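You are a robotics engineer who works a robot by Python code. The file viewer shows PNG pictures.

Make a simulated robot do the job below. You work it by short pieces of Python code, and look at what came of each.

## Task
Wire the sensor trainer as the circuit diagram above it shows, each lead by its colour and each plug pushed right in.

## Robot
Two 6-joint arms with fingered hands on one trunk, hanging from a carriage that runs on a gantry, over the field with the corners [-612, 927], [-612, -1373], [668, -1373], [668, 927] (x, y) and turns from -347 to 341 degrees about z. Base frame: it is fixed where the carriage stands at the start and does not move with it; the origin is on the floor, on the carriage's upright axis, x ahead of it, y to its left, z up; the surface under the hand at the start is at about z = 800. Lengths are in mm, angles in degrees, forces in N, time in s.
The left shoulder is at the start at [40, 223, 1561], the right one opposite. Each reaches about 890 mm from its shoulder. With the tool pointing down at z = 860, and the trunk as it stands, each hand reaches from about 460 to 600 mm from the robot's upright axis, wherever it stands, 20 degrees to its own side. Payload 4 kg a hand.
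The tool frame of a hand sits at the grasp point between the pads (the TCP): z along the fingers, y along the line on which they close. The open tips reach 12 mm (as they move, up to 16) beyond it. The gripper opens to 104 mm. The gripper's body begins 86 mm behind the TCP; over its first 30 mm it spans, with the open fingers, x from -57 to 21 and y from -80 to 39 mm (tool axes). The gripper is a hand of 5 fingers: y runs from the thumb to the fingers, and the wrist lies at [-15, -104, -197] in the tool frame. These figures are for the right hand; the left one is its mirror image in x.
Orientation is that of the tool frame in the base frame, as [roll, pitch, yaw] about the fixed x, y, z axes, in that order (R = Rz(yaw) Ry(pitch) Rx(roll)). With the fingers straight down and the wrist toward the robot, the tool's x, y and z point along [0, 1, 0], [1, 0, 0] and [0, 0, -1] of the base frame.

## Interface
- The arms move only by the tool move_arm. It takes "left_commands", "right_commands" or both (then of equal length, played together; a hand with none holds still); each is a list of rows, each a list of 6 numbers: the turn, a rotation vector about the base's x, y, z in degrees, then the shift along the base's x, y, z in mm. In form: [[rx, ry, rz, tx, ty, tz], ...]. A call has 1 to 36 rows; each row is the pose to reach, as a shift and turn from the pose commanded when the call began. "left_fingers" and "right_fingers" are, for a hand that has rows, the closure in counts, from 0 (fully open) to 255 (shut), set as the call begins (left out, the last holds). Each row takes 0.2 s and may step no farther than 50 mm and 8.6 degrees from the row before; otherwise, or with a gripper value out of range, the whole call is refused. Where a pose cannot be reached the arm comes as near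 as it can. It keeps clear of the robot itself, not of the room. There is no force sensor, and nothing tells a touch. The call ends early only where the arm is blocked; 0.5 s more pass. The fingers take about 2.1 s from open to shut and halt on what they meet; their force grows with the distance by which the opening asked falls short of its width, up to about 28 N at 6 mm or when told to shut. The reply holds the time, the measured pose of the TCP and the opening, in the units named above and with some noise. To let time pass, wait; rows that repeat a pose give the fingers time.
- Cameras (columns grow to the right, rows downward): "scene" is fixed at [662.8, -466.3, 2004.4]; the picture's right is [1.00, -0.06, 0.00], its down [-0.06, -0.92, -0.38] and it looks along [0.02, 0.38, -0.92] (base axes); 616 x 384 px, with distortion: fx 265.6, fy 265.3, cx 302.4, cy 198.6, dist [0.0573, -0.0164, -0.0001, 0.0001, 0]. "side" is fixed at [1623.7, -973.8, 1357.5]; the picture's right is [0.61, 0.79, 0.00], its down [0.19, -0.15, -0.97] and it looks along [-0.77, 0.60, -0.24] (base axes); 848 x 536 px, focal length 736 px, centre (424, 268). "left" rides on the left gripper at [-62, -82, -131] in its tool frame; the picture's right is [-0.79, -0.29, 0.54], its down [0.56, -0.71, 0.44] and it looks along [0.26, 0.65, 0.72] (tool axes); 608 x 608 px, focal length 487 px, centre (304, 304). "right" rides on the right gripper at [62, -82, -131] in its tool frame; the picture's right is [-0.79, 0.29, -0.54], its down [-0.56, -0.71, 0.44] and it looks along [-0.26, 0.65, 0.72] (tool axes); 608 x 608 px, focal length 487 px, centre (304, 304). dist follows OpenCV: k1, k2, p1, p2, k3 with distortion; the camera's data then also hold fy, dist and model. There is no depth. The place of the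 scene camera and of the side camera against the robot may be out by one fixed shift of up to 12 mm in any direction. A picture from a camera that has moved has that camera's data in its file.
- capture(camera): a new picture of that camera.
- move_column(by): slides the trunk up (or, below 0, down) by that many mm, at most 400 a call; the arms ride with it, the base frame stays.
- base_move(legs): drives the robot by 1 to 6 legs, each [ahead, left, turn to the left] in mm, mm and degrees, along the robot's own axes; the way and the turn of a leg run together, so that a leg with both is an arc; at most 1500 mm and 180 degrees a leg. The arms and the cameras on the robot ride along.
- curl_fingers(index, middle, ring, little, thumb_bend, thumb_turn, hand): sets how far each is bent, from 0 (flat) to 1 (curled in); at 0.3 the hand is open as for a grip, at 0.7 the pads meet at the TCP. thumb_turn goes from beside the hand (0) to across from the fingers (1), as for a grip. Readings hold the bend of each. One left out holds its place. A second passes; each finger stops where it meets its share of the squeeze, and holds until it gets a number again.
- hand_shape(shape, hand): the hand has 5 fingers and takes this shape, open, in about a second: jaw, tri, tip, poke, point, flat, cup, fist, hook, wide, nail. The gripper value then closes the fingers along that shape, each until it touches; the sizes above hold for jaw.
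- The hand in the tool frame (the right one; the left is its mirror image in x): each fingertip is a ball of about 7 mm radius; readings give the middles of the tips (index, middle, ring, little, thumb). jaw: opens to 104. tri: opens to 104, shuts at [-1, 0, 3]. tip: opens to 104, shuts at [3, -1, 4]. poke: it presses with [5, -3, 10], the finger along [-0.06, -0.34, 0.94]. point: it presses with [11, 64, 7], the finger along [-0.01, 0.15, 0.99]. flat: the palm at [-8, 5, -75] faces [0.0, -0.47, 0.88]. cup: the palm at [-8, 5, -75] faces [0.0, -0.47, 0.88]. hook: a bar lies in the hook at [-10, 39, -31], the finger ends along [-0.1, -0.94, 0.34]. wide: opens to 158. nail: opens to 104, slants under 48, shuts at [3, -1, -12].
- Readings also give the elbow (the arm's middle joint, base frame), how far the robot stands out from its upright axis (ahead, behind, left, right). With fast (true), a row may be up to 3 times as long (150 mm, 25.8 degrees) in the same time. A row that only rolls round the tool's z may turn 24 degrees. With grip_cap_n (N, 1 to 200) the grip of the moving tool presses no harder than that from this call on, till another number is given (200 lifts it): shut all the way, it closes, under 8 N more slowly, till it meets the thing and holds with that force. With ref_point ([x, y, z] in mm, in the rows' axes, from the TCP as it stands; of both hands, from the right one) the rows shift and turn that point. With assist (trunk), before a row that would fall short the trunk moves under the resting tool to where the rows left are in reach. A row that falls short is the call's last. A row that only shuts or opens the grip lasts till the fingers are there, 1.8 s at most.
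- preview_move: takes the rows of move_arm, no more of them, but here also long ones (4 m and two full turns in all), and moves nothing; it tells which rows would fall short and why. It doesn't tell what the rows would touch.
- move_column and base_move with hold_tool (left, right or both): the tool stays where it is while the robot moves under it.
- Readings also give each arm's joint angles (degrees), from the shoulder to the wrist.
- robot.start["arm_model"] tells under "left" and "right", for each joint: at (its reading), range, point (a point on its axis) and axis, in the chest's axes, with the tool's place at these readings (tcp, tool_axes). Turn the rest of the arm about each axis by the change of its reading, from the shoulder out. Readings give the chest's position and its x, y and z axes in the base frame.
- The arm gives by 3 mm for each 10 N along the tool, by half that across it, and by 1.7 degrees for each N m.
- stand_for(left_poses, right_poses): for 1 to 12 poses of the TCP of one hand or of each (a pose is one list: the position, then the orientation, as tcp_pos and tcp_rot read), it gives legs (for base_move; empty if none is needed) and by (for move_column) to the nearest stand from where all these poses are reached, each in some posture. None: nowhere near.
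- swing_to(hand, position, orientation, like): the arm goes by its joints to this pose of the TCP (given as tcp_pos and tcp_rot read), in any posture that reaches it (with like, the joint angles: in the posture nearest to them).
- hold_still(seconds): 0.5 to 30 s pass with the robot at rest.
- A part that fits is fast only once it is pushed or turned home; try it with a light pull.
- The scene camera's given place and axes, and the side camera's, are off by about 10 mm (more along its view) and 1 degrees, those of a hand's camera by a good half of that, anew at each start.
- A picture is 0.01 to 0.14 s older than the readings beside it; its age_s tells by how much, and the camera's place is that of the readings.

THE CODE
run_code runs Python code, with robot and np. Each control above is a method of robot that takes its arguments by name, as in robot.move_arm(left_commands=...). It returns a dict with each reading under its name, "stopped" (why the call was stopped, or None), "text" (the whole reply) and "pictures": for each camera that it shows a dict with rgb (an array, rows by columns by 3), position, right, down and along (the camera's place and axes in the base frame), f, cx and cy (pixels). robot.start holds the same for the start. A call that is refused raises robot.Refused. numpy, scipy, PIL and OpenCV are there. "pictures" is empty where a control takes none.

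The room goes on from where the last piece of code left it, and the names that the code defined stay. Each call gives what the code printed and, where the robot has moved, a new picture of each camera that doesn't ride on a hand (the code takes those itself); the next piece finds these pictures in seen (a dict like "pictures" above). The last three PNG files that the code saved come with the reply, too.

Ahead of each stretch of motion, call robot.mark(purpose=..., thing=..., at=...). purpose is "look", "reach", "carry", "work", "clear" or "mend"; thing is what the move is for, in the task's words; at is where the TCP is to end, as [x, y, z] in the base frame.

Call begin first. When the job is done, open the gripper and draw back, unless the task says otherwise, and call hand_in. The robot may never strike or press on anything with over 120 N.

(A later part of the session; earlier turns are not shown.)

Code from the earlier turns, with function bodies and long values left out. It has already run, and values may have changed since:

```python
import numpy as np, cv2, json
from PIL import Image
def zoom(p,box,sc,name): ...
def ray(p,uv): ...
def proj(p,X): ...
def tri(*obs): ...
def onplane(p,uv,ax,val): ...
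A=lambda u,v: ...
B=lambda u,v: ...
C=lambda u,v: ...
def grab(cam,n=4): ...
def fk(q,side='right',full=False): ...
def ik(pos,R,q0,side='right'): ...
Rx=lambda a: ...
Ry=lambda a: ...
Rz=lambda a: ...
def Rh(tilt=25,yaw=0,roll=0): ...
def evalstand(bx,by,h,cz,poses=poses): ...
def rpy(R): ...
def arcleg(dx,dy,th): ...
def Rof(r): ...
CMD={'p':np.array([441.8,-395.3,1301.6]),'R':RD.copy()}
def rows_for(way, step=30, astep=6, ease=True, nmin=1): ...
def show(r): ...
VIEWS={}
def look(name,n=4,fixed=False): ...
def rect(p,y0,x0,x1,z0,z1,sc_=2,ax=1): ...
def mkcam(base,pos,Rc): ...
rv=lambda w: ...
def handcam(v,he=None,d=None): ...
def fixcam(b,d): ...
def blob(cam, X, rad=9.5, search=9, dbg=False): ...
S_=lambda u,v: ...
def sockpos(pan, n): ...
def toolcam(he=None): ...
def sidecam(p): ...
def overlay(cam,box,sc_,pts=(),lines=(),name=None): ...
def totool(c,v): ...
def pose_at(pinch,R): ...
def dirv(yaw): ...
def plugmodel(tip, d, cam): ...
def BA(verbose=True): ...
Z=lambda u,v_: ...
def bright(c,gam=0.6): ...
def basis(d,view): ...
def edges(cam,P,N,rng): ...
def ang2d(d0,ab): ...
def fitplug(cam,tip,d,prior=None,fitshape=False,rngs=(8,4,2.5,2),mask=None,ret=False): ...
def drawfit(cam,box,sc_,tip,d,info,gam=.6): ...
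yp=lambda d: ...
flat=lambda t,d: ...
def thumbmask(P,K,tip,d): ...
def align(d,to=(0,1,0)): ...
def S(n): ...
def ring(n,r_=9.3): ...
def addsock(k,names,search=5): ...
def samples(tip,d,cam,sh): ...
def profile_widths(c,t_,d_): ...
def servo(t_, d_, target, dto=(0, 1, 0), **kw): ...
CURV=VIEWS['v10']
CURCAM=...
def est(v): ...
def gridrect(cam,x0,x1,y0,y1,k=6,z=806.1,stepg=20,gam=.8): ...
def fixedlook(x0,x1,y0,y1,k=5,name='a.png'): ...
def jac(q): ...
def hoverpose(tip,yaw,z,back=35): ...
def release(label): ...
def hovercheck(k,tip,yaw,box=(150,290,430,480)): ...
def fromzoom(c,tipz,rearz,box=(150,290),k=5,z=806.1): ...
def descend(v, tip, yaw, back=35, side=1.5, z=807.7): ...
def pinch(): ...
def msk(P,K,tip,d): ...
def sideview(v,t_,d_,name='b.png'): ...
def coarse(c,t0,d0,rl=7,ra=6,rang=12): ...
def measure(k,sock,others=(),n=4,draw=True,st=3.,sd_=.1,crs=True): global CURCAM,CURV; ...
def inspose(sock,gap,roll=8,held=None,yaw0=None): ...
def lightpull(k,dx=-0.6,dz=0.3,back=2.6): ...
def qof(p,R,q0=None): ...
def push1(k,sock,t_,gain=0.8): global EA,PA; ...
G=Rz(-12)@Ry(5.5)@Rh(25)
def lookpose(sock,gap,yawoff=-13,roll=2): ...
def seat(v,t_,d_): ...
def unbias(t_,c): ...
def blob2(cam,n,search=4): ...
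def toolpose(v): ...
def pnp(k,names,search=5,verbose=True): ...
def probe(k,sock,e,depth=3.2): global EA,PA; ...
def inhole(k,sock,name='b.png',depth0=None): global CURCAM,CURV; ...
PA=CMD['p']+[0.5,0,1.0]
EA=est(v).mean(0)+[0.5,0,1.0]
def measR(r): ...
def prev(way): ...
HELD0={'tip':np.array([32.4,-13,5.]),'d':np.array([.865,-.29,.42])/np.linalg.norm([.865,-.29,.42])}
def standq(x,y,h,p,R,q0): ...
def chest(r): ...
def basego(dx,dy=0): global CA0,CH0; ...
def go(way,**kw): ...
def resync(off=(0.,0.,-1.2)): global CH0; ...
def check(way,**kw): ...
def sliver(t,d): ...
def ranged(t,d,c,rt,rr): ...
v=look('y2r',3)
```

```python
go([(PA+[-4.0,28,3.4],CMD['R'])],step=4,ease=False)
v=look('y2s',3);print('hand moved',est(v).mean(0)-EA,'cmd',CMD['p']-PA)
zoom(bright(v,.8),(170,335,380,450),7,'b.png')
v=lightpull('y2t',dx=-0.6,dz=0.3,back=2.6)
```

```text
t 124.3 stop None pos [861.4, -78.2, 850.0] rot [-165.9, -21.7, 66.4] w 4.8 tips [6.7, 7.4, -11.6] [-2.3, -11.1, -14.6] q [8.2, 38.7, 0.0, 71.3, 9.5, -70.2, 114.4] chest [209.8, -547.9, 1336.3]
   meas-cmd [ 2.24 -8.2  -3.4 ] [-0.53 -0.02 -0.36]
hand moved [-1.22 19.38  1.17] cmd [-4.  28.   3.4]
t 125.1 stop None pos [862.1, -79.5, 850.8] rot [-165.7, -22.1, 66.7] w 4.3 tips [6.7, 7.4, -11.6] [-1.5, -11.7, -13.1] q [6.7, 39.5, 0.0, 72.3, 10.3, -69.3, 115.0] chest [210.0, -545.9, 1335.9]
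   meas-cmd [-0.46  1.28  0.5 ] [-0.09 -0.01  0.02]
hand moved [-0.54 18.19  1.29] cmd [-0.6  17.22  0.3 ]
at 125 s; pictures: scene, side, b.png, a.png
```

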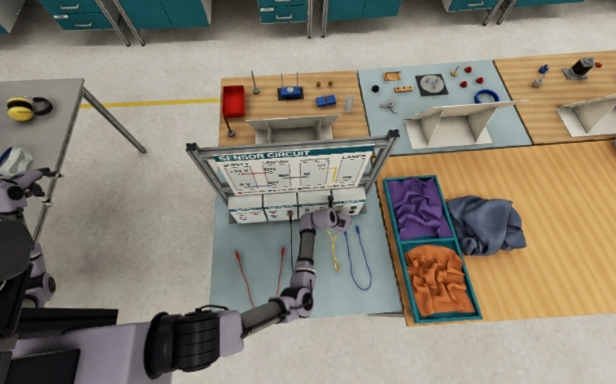

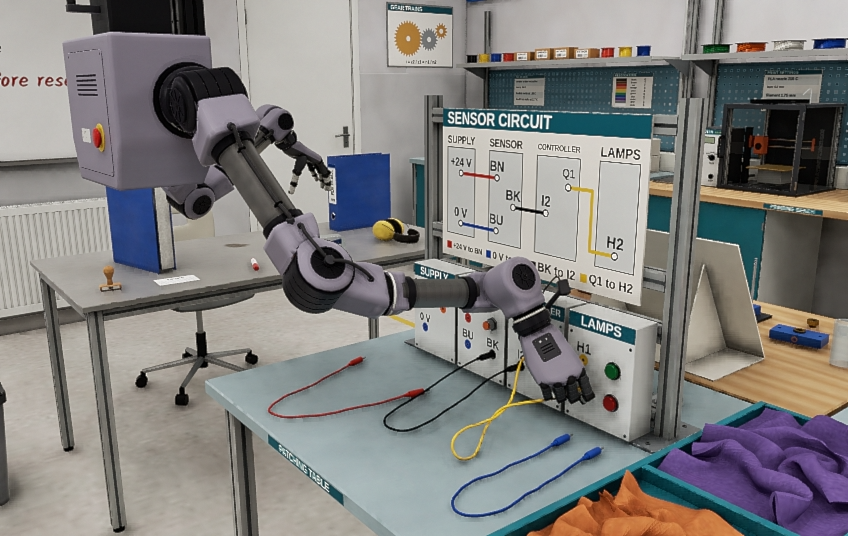

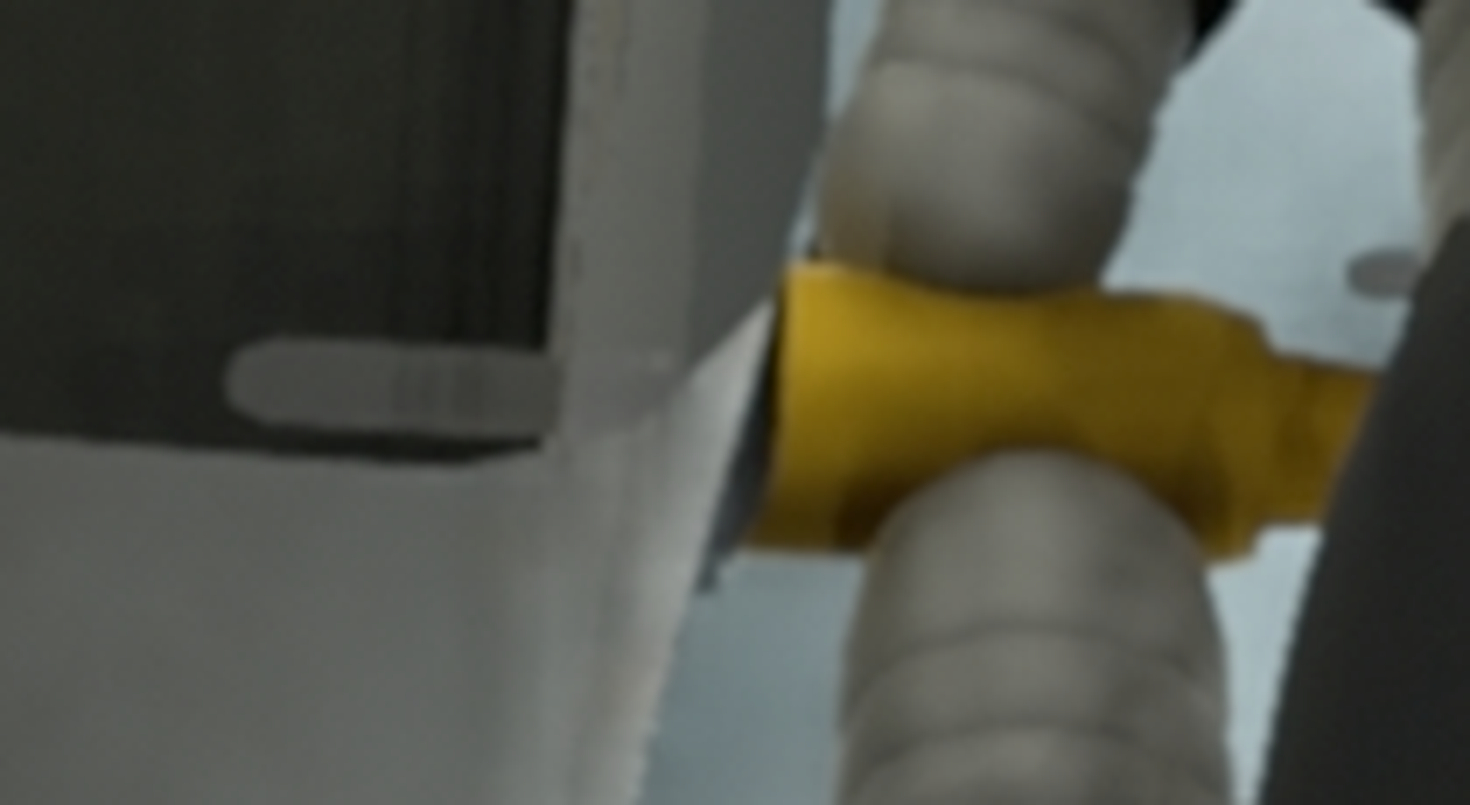

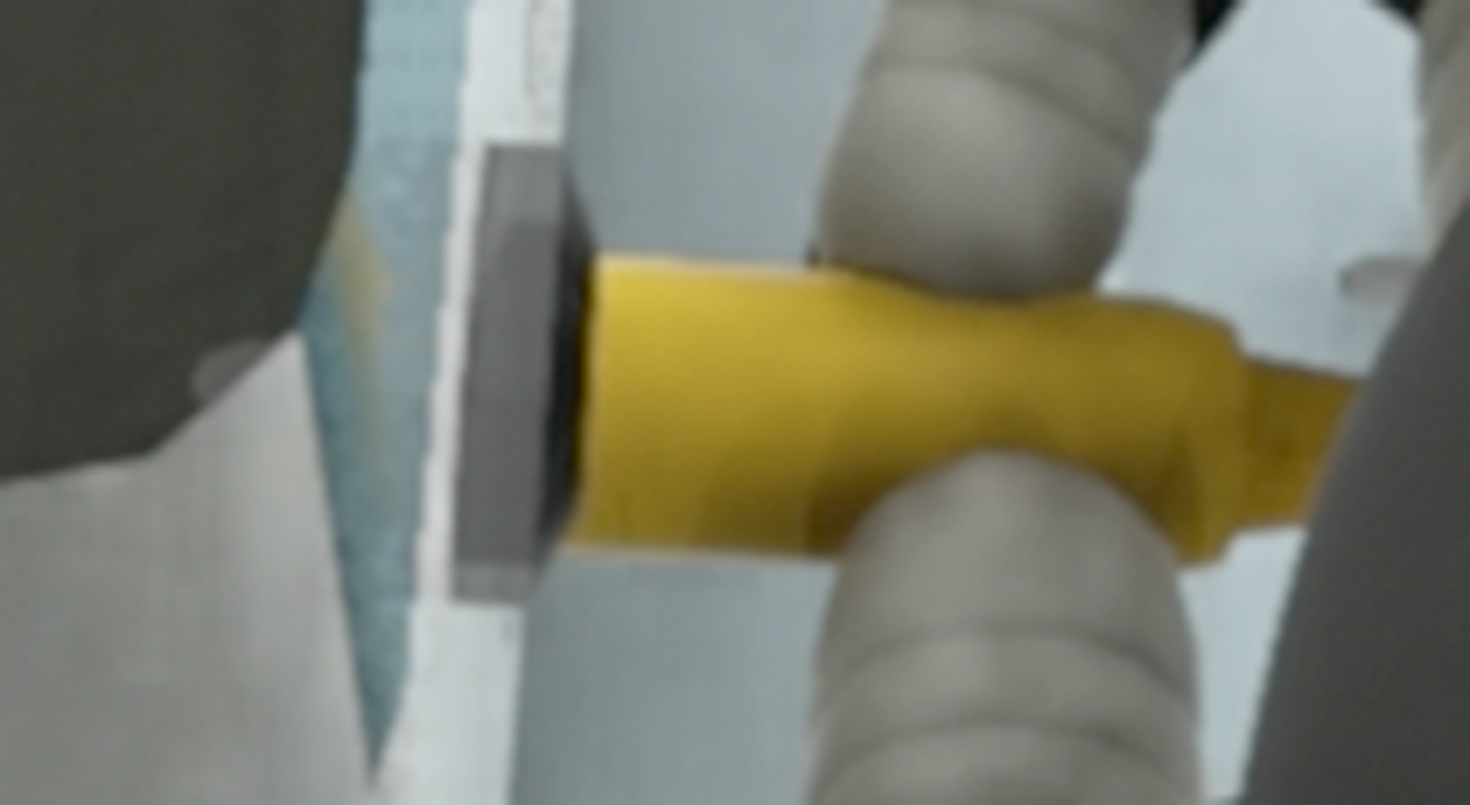

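```python
release('yellow lead, plug in H2')
p0=CMD['p'].copy();R0=CMD['R'].copy()
go([(p0+[0,-12,15],R0),(p0+[10,-38,32],R0),(p0+[40,-62,30],Ry(4)@Rz(2)@G)],step=20,ease=False)
v=look('y2u',3,True);Image.fromarray(bright(v,.8)['rgb']).resize((1216,1216),Image.LANCZOS).save('a.png')
c=handcam(v);a,b=fixedlook(660,1020,-450,-40,k=2.2,name='b.png')
```

```text
t 126.6 stop None pos [862.4, -79.1, 849.4] rot [-165.7, -22.2, 66.7] w 30.3 tips [8.5, 20.7, -12.3] [-0.4, -22.0, -12.6] q [6.7, 39.5, 0.0, 72.3, 10.3, -69.3, 114.9] chest [210.1, -545.7, 1335.8]
   meas-cmd [-0.16  0.68 -0.9 ] [-0.   -0.05  0.02]
t 128.1 stop None pos [901.5, -140.2, 880.5] rot [-169.9, -23.8, 76.0] w 29.7 tips [8.5, 20.7, -12.3] [-0.4, -22.0, -12.6] q [-14.5, 56.0, 0.0, 84.4, 21.1, -59.7, 121.3] chest [210.0, -545.5, 1335.8]
   meas-cmd [-1.06  1.58  0.2 ] [-0.2  -0.17  0.23]
at 128 s; pictures: scene, side, a.png, b.png
```

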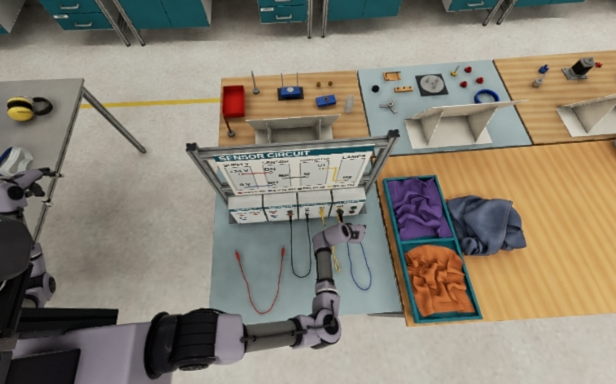

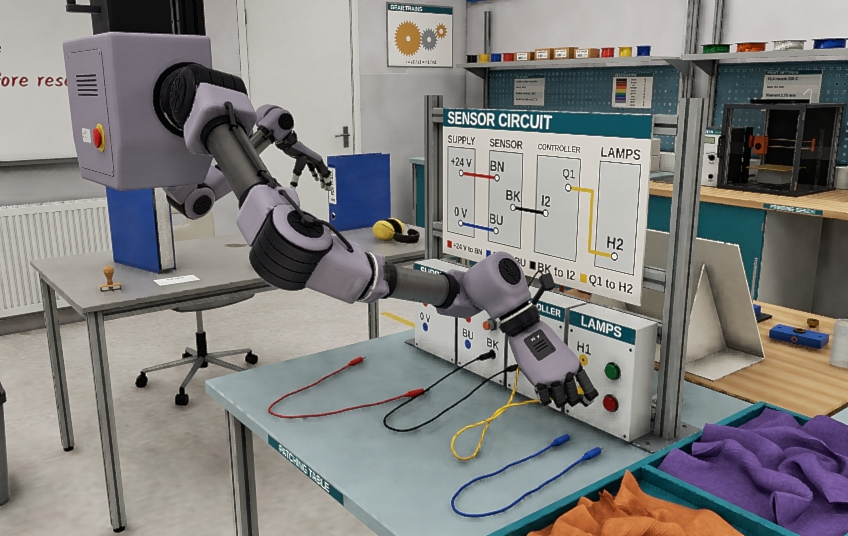

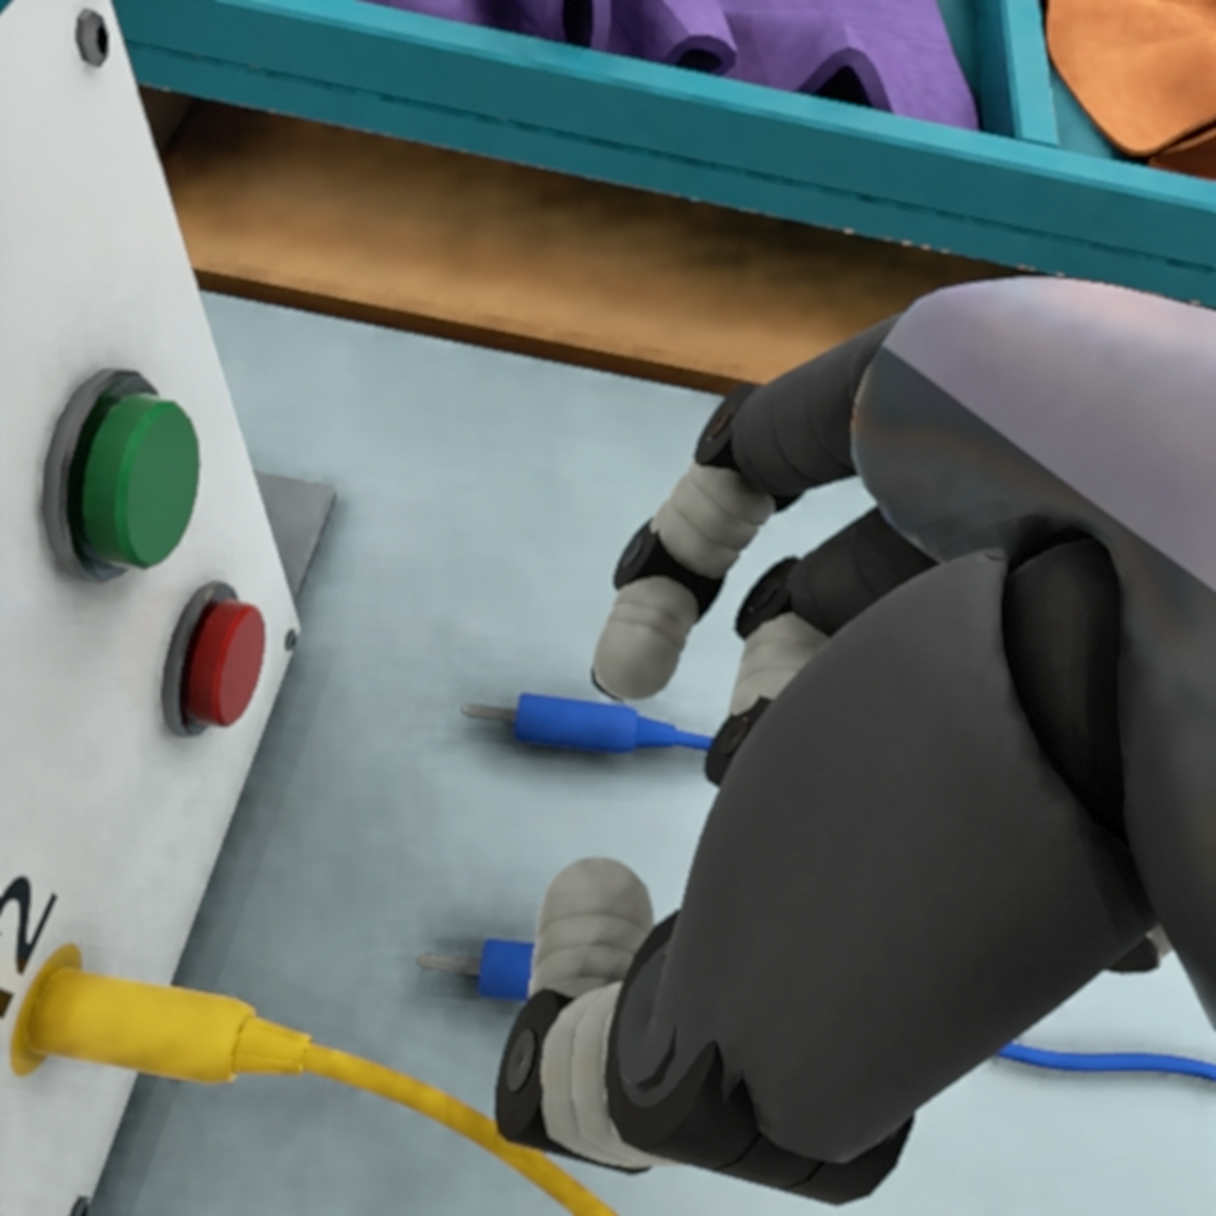

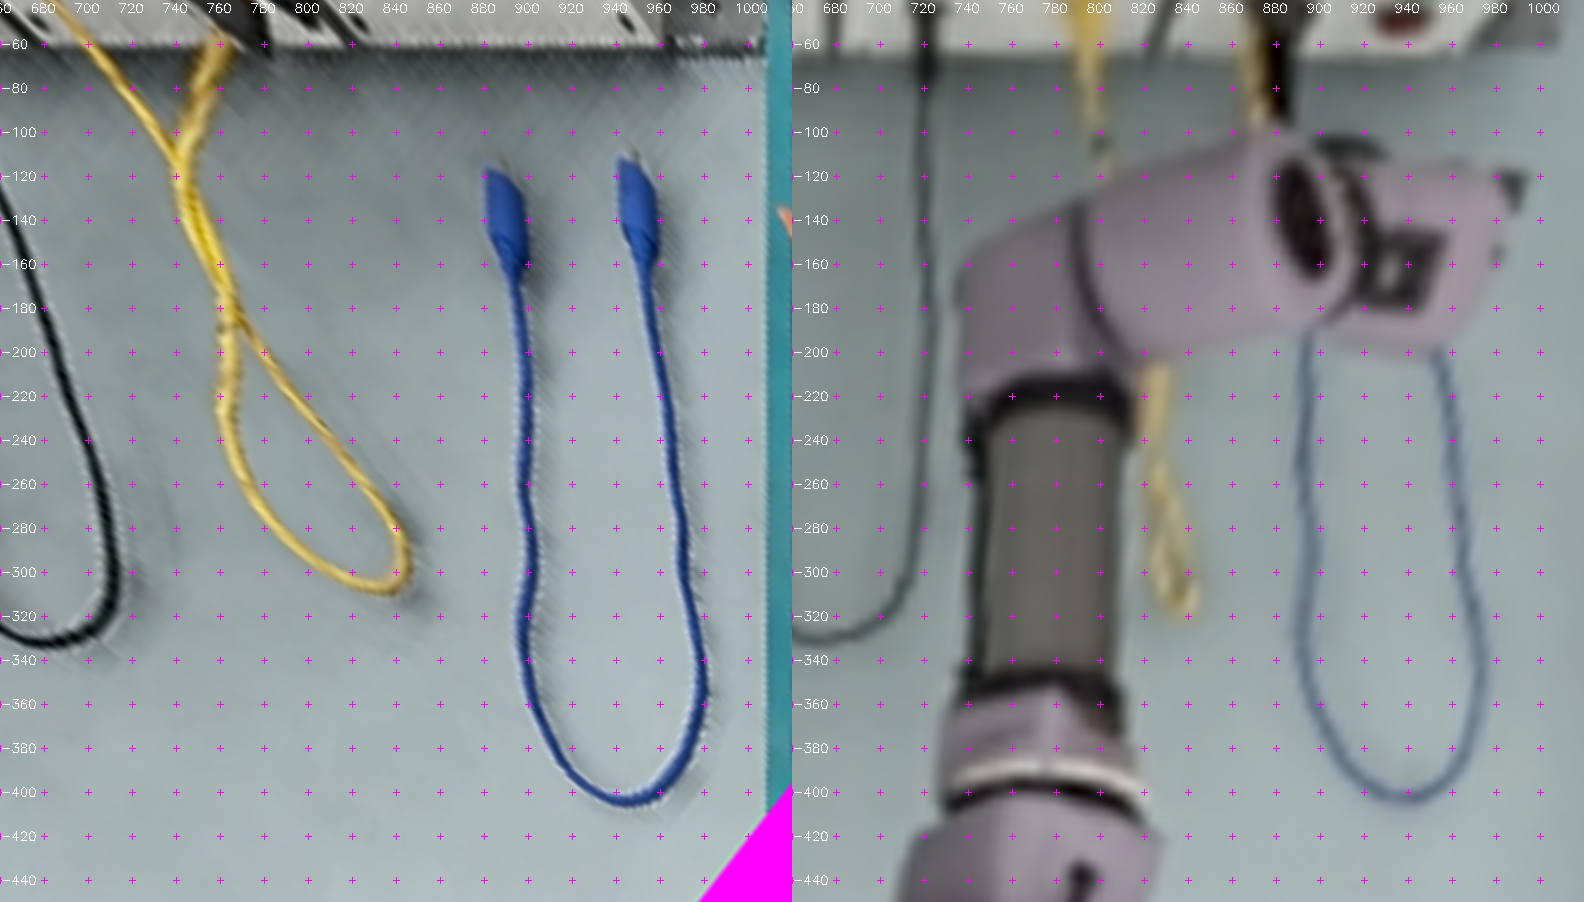

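```python
print(onplane(c,(417/2,961/2),2,806.1),onplane(c,(462/2,710/2),2,806.1),onplane(c,(637/2,730/2),2,806.1))
tipb=np.array([889,-111.5,806.1]);yb=5
hp=hoverpose(tipb,yb,829);print(qof(*hp))
robot.mark(purpose='reach',thing='blue lead, first plug',at=[float(x) for x in hp[0]])
go([(hp[0]+[7,0,22],hp[1]),hp],step=20)
v,c=hovercheck('b1h',tipb,yb)
```

```text
[ 887.67 -111.04  806.1 ] [ 947.44 -107.17  806.1 ] [ 951.   -150.95  806.1 ]
(array([-10.,  45.,   0.,  75.,   7., -52., 117.]), np.float64(0.0))
t 129.6 stop None pos [892.8, -144.1, 815.9] rot [-173.9, -24.6, 80.6] w 29.7 tips [8.5, 20.7, -12.3] [-0.4, -22.0, -12.6] q [-9.4, 44.1, 0.0, 74.4, 7.0, -52.2, 116.3] chest [210.1, -545.7, 1335.8]
   meas-cmd [ 0.51  1.06 -1.26] [-0.27  0.08  0.17]
est-cmd [ 0.16  1.25 -1.31]
at 130 s; pictures: scene, side, a.png
```

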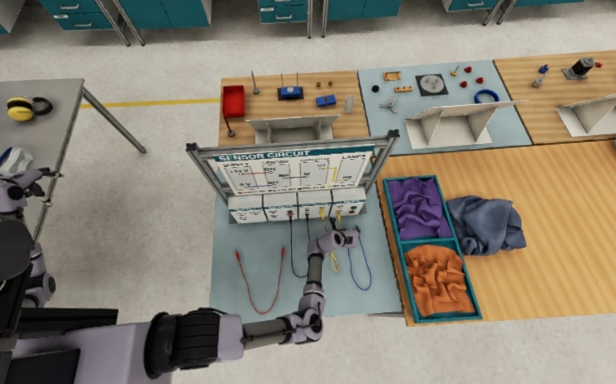

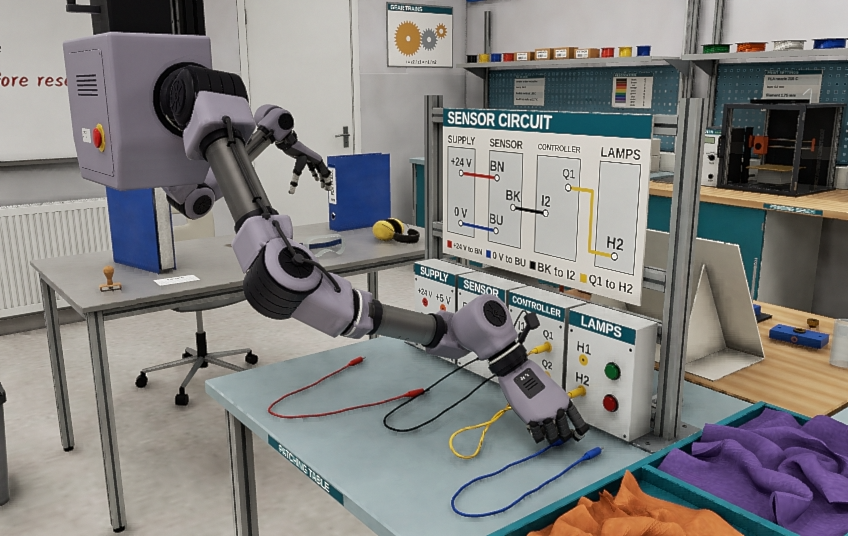

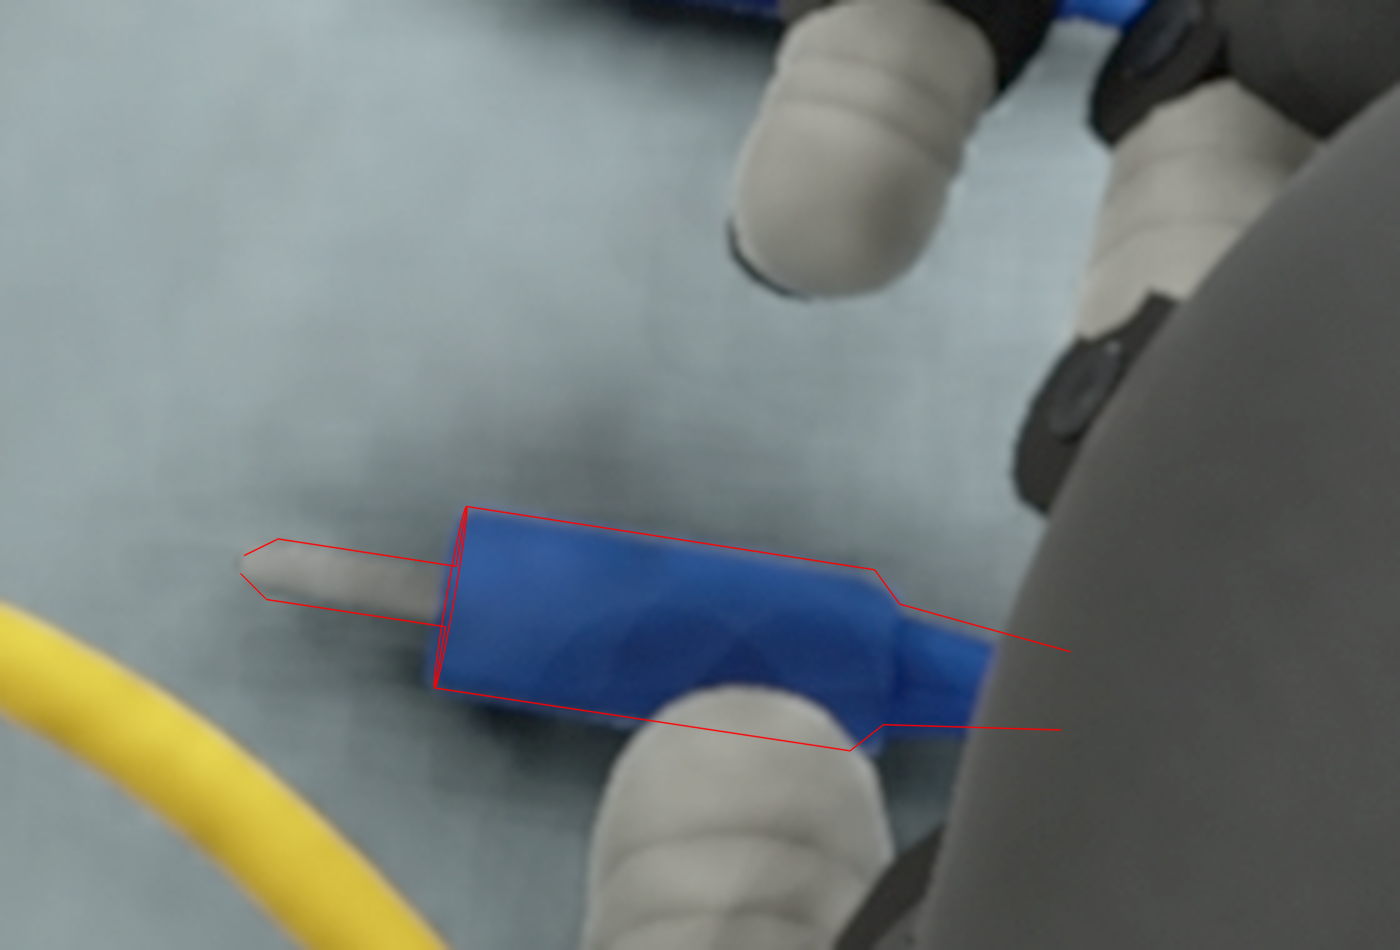

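```python
tipb,yb=fromzoom(c,(238,568),(892,673))
robot.mark(purpose='reach',thing='blue lead, first plug',at=[float(x) for x in CMD['p']+[0,0,-21]])
descend(v,tipb,yb)
pinch()
HELD=dict(HELD0)
tg,dg=measure('b1g',None);seat(CURV,tg,dg);print('range',np.linalg.norm(tg-CURCAM['position']),np.linalg.norm(tg-44*dg-CURCAM['position']));Image.open('a.png').save('b.png')
robot.mark(purpose='carry',thing='blue lead, plug to BU',at=[float(x) for x in inspose('BU',10,8,HELD0)[0]])
go([(CMD['p']+[1,-2,10],CMD['R']),(CMD['p']+[6,-14,32],CMD['R'])],step=11,ease=False,grip_cap_n=13)
t_,d_=measure('b1l',None);seat(CURV,t_,d_);print('range',np.linalg.norm(t_-CURCAM['position']),np.linalg.norm(t_-44*d_-CURCAM['position']))
```

```text
tip [ 888.7  -111.29  806.1 ] yaw 4.56 len 44.307017526116496
t 130.4 stop None pos [892.0, -143.5, 796.9] rot [-173.9, -25.0, 79.9] w 29.8 tips [8.4, 20.3, -11.6] [-0.4, -22.0, -12.6] q [-6.9, 41.2, 0.0, 69.2, 4.4, -48.9, 115.8] chest [210.0, -545.7, 1335.9]
   meas-cmd [-0.74  2.06  0.86] [ 0.13  0.01 -0.09]
t 132.2 stop None pos [892.0, -143.9, 796.6] rot [-173.9, -24.9, 80.0] w 8.7 tips [6.3, 7.8, -12.6] [0.9, -14.3, -14.0] q [-6.9, 41.2, 0.0, 69.3, 4.3, -48.9, 115.8] chest [210.1, -545.7, 1335.8]
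   meas-cmd [-0.74  1.66  0.56] [0.03 0.03 0.01]
plug [ 887.27 -111.64  808.29] (3.69, -3.14) sg [0.27 0.11 0.51 0.37 0.75] tool {'tip': array([ 33.4 , -10.72,   2.82]), 'd': array([ 0.86, -0.19,  0.48])} prior [ 884.79 -111.3   806.13] (9.35, 0.82)
pinch is 34.7 behind tip; axis relative to tip centres [-0.95 -0.03  0.66]
range 148.24762127079285 145.6932773201053
t 133.4 stop None pos [898.2, -159.8, 826.5] rot [-174.0, -25.1, 80.0] w 5.6 tips [6.3, 7.8, -12.6] [0.3, -13.2, -12.4] q [-14.5, 47.8, 0.0, 78.1, 9.1, -51.9, 120.6] chest [210.2, -545.8, 1335.8]
   meas-cmd [-0.54 -0.24 -1.54] [ 0.21 -0.1  -0.03]
plug [ 891.21 -127.38  835.84] (9.26, -1.18) sg [0.14 0.04 0.29 0.25 0.5 ] tool {'tip': array([ 31.38, -11.78,   6.02]), 'd': array([ 0.85, -0.28,  0.45])} prior [ 890.2  -126.75  837.31] (9.33, 0.95)
pinch is 34.7 behind tip; axis relative to tip centres [ 0.47  0.01 -3.17]
range 150.92123896977404 151.38198585150215
at 133 s; pictures: scene, side, b.png, a.png
```

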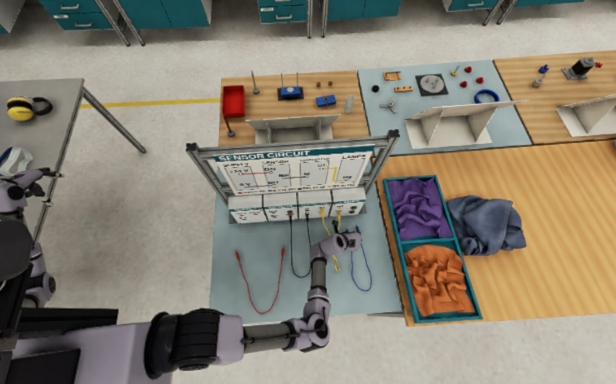

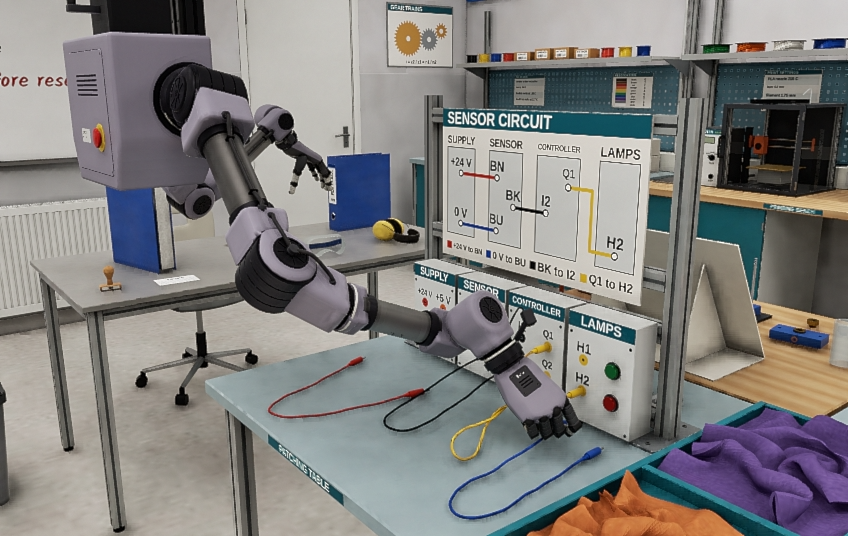

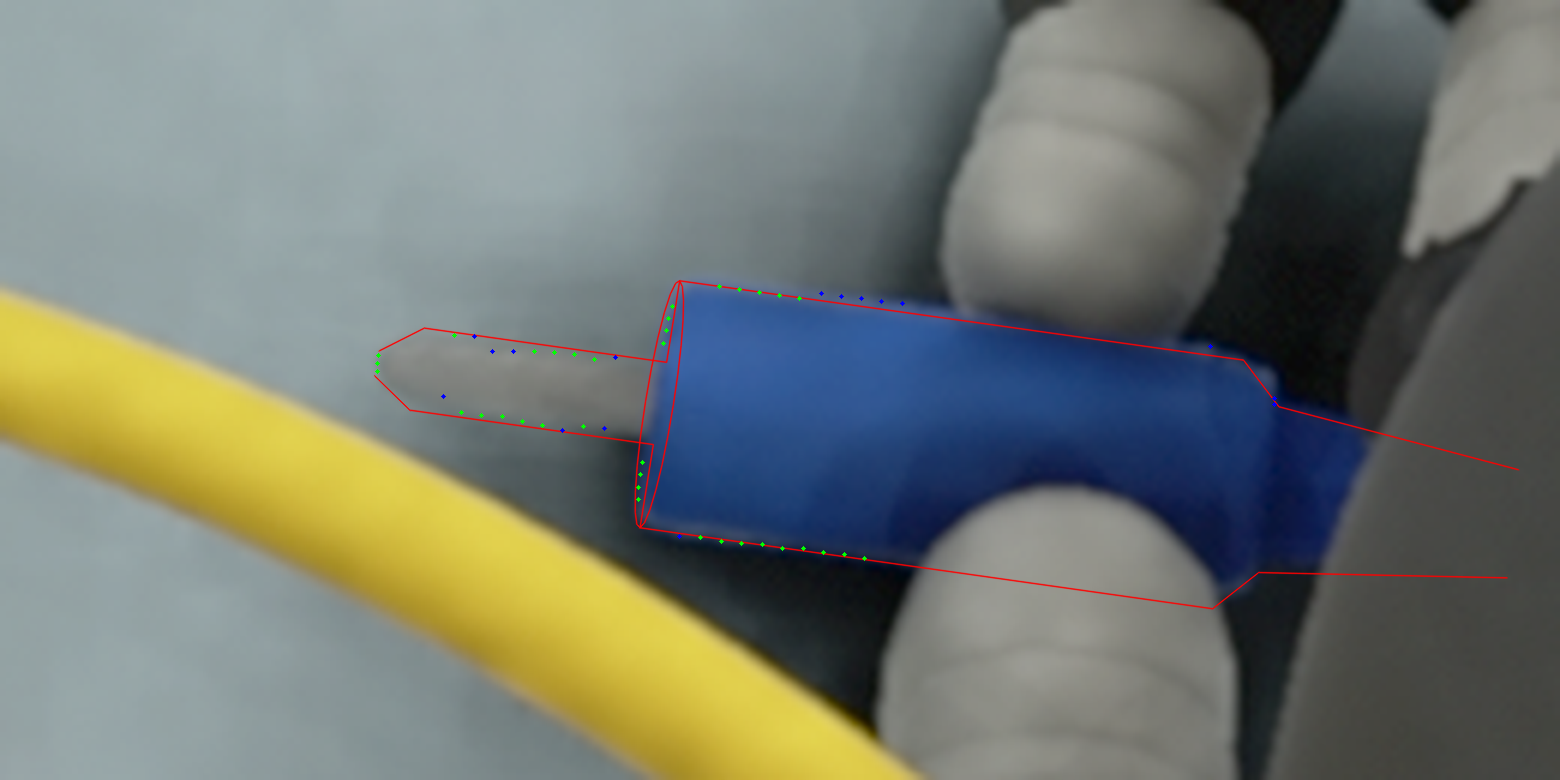

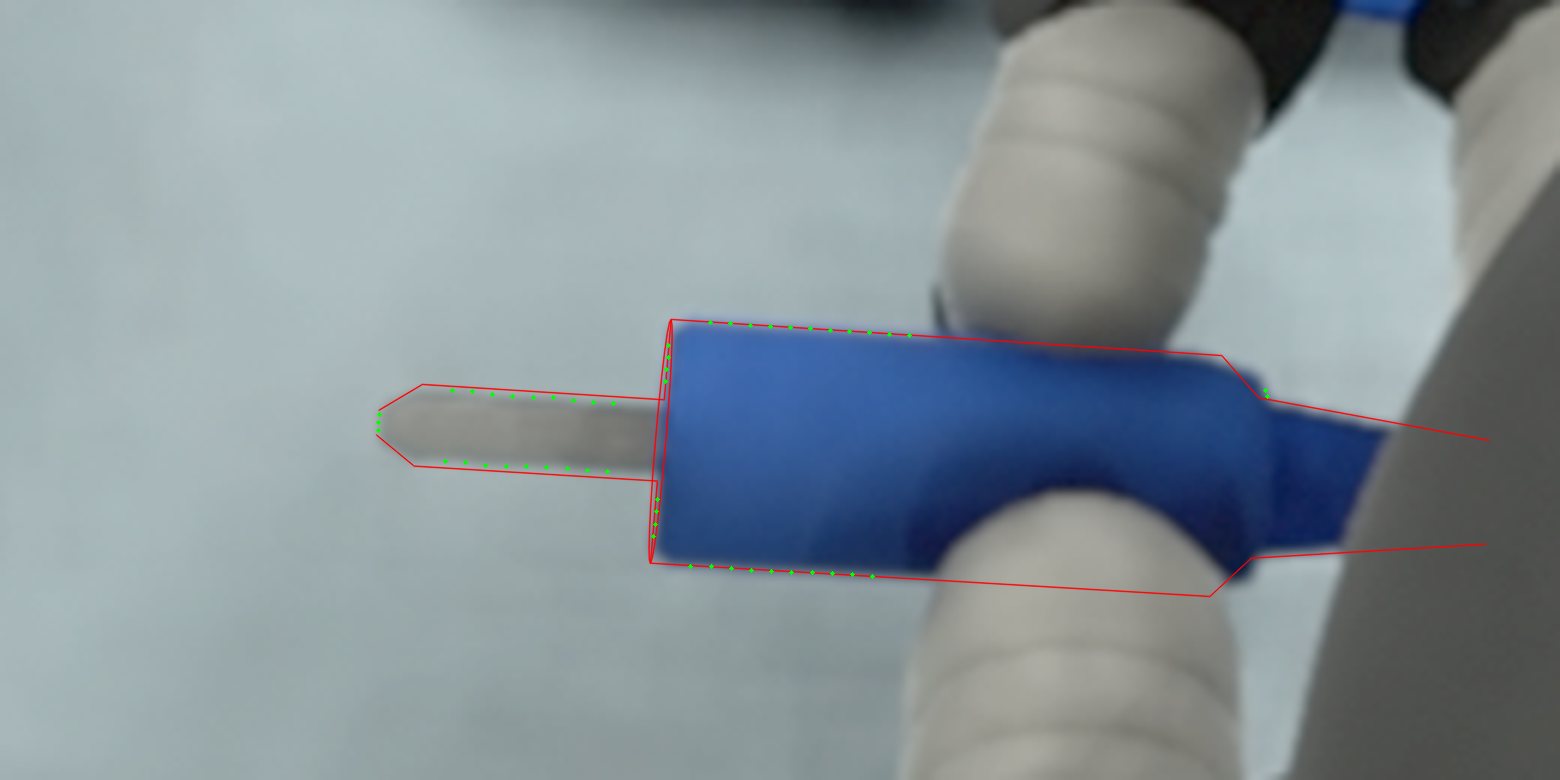

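```python
HELD={'tip':np.array([31.8,-12.2,5.0]),'d':CURV['held']['d']}
lp=lookpose('BU',15,-23,8)
way=[pose_at([898,-185,890],Rz(12)@G),pose_at([860,-198,920],Rz(16)@G),pose_at([770,-200,925],Rz(16)@G),pose_at([660,-195,905],Ry(3)@Rz(6)@G),(lp[0]+[8,-45,26],Rz(10)@lp[1]),(lp[0]+[0,-18,4],Rz(2)@lp[1]),lp]
check(way,step=34)
```

```text
[[ 898.  -166.   842.   -20.    53.     0.    83.    12.   -51.   123.     0. ]
 [ 898.  -175.   859.   -28.    59.     0.    87.    15.   -48.   128.     0. ]
 [ 896.  -184.   879.   -41.    71.     0.    91.    15.   -42.   143.     0. ]
 [ 876.  -191.   894.   -52.    81.     0.    95.    10.   -41.   159.    11.6]
 [ 854.  -197.   907.   -52.    80.     0.   100.     8.   -47.   158.    25.3]
 [ 824.  -197.   909.   -51.    78.     0.   106.     6.   -53.   159.    23.5]
 [ 792.  -198.   911.   -51.    77.     0.   112.     5.   -58.   158.    18.8]
 [ 760.  -198.   910.   -51.    75.     0.   117.     5.   -63.   158.     9.6]
 [ 727.  -197.   905.   -40.    58.     0.   121.     4.   -71.   142.     0. ]
 [ 694.  -195.   899.   -30.    41.     0.   122.    -2.   -81.   129.     0. ]
 [ 662.  -194.   893.   -24.    28.     0.   122.   -10.   -86.   122.     0. ]
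 [ 639.  -185.   889.   -19.    19.     0.   120.   -16.   -91.   119.     0. ]
 [ 618.  -175.   886.   -14.    11.     0.   118.   -22.   -94.   119.     0. ]
 [ 598.  -167.   882.   -10.     5.     0.   115.   -27.   -96.   120.     0. ]
 [ 579.  -158.   879.    -7.     1.     0.   112.   -32.   -98.   122.     0. ]
 [ 566.  -149.   874.    -4.    -3.     0.   108.   -35.   -99.   126.     0. ]
 [ 562.  -135.   863.    -1.    -4.     0.   103.   -36.   -99.   130.     0. ]
 [ 559.  -123.   855.     1.    -4.     0.    98.   -36.   -99.   134.     0. ]
 [ 559.  -108.   851.     4.    -4.     0.    94.   -36.   -99.   137.     0. ]]
right hand would fall short: row 4, 5, 6, 7, 8, 9, 10 (row 4: the arm can't take that pose from this posture; short by 14.0 mm and 1.0 degrees; another posture of the arm reaches the last pose; with assist the robot looks for a place from which the rows are in reach)
at 133 s; pictures: scene, side
```

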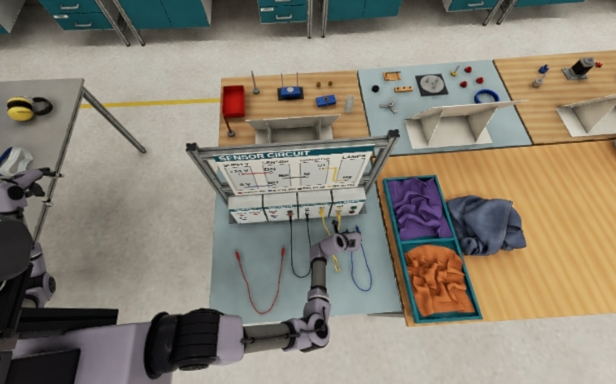

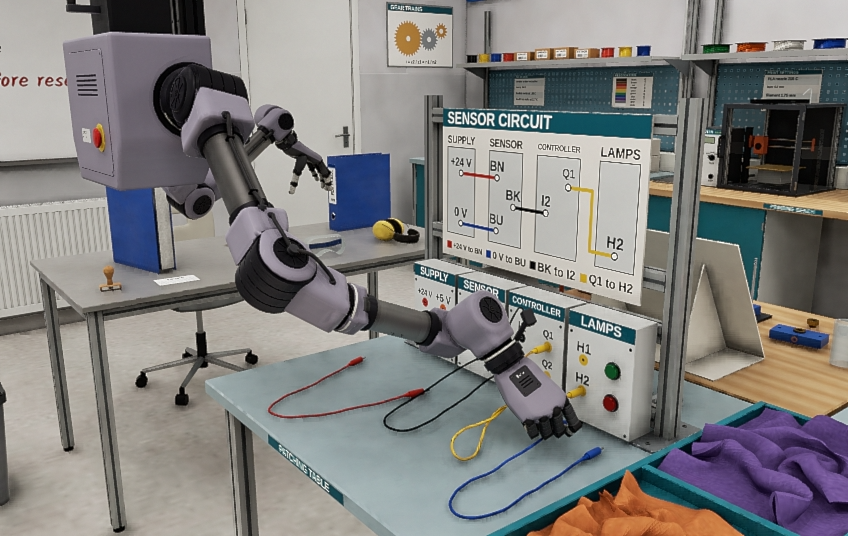

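```python
Rv=Rx(-10)@Rz(-6)@Ry(-6)@G
way=[pose_at([898,-180,890],Rx(-6)@Rz(-2)@Ry(-4)@G),pose_at([860,-190,922],Rv),pose_at([770,-192,927],Rv),pose_at([660,-188,905],Rx(-4)@Rz(-10)@G),(lp[0]+[8,-45,26],Rz(5)@lp[1]),(lp[0]+[0,-18,4],Rz(1)@lp[1]),lp]
check(way,step=34)
```

```text
[[ 899. -165.  841.  -17.   50.    0.   82.   10.  -57.  123.    0.]
 [ 899. -172.  858.  -18.   52.    0.   86.   10.  -63.  126.    0.]
 [ 898. -180.  878.  -20.   55.    0.   90.   11.  -69.  128.    0.]
 [ 879. -186.  894.  -21.   56.    0.   96.   10.  -77.  130.    0.]
 [ 859. -191.  909.  -21.   55.    0.  101.    9.  -85.  131.    0.]
 [ 829. -192.  911.  -20.   51.    0.  105.    6.  -90.  130.    0.]
 [ 799. -192.  913.  -18.   46.    0.  108.    1.  -95.  127.    0.]
 [ 767. -193.  913.  -16.   39.    0.  111.   -5.  -99.  124.    0.]
 [ 736. -191.  907.  -14.   33.    0.  112.  -10. -100.  123.    0.]
 [ 704. -190.  901.  -13.   26.    0.  114.  -15. -101.  122.    0.]
 [ 673. -188.  895.  -12.   19.    0.  114.  -21. -101.  121.    0.]
 [ 644. -181.  890.  -10.   13.    0.  113.  -25. -101.  121.    0.]
 [ 617. -171.  885.   -7.    7.    0.  112.  -29. -101.  123.    0.]
 [ 591. -162.  881.   -5.    2.    0.  110.  -33. -101.  126.    0.]
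 [ 568. -153.  877.   -4.   -3.    0.  108.  -35. -101.  128.    0.]
 [ 562. -137.  865.   -1.   -4.    0.  103.  -36. -100.  132.    0.]
 [ 559. -122.  854.    2.   -4.    0.   98.  -36.  -99.  135.    0.]
 [ 559. -108.  851.    4.   -4.    0.   94.  -36.  -99.  137.    0.]]
every row is in reach
at 133 s; pictures: scene, side
```

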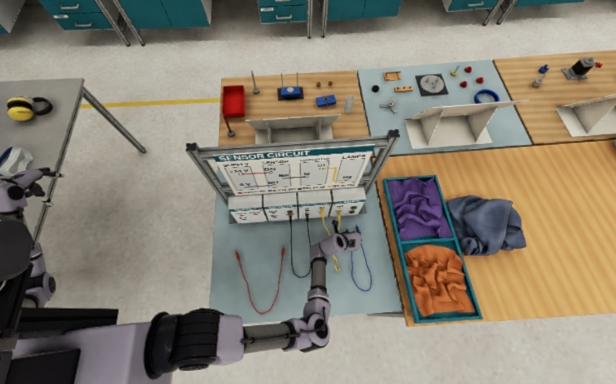

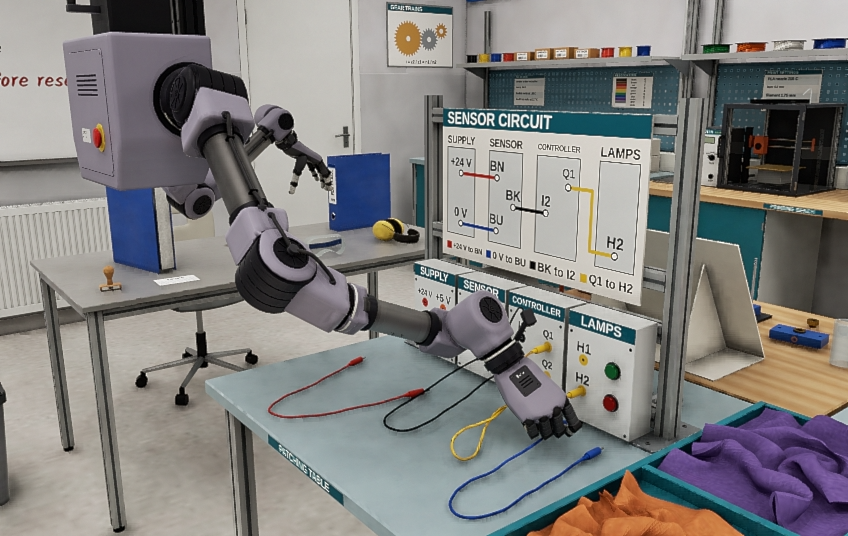

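```python
robot.mark(purpose='carry',thing='blue lead, plug to BU',at=[float(x) for x in lp[0]])
go(way,step=34)
def rng(t,d): print('range',np.linalg.norm(t-CURCAM['position']).round(2),np.linalg.norm(t-44*d-CURCAM['position']).round(2))
t_,d_=measure('b1m','BU',['BN']);seat(CURV,t_,d_);rng(t_,d_);cs,o=sideview(CURV,unbias(t_,CURCAM),d_,'c.png')
a,b=fixedlook(520,1020,-420,-40,k=1.9,name='b.png')
```

```text
t 137.5 stop None pos [558.2, -107.7, 850.0] rot [-165.6, -23.1, 44.5] w 5.3 tips [6.3, 7.8, -12.6] [0.3, -13.2, -12.4] q [4.5, -4.3, 0.0, 93.9, -36.6, -98.7, 136.2] chest [210.1, -545.8, 1335.8]
   meas-cmd [-0.59 -0.04 -1.17] [-0.39 -0.1   0.29]
pnp [-0.11 -0.11 -0.13 -0.01 -0.01  0.  ] {'BU': [0.02, -0.05], 'BN': [-0.02, 0.09]}
plug [570.82 -76.84 860.24] (-23.78, -0.89) sg [0.12 0.07 0.39 0.28 0.76] tool {'tip': array([ 31.76, -11.72,   5.67]), 'd': array([ 0.85, -0.26,  0.46])} prior [570.42 -76.81 860.96] (-22.76, -0.27)
tip-socket [  0.24 -14.55  -0.93]
pinch is 34.9 behind tip; axis relative to tip centres [-0.35  0.11 -2.38]
range 150.58 150.33
at 138 s; pictures: scene, side, a.png, c.png, b.png
```

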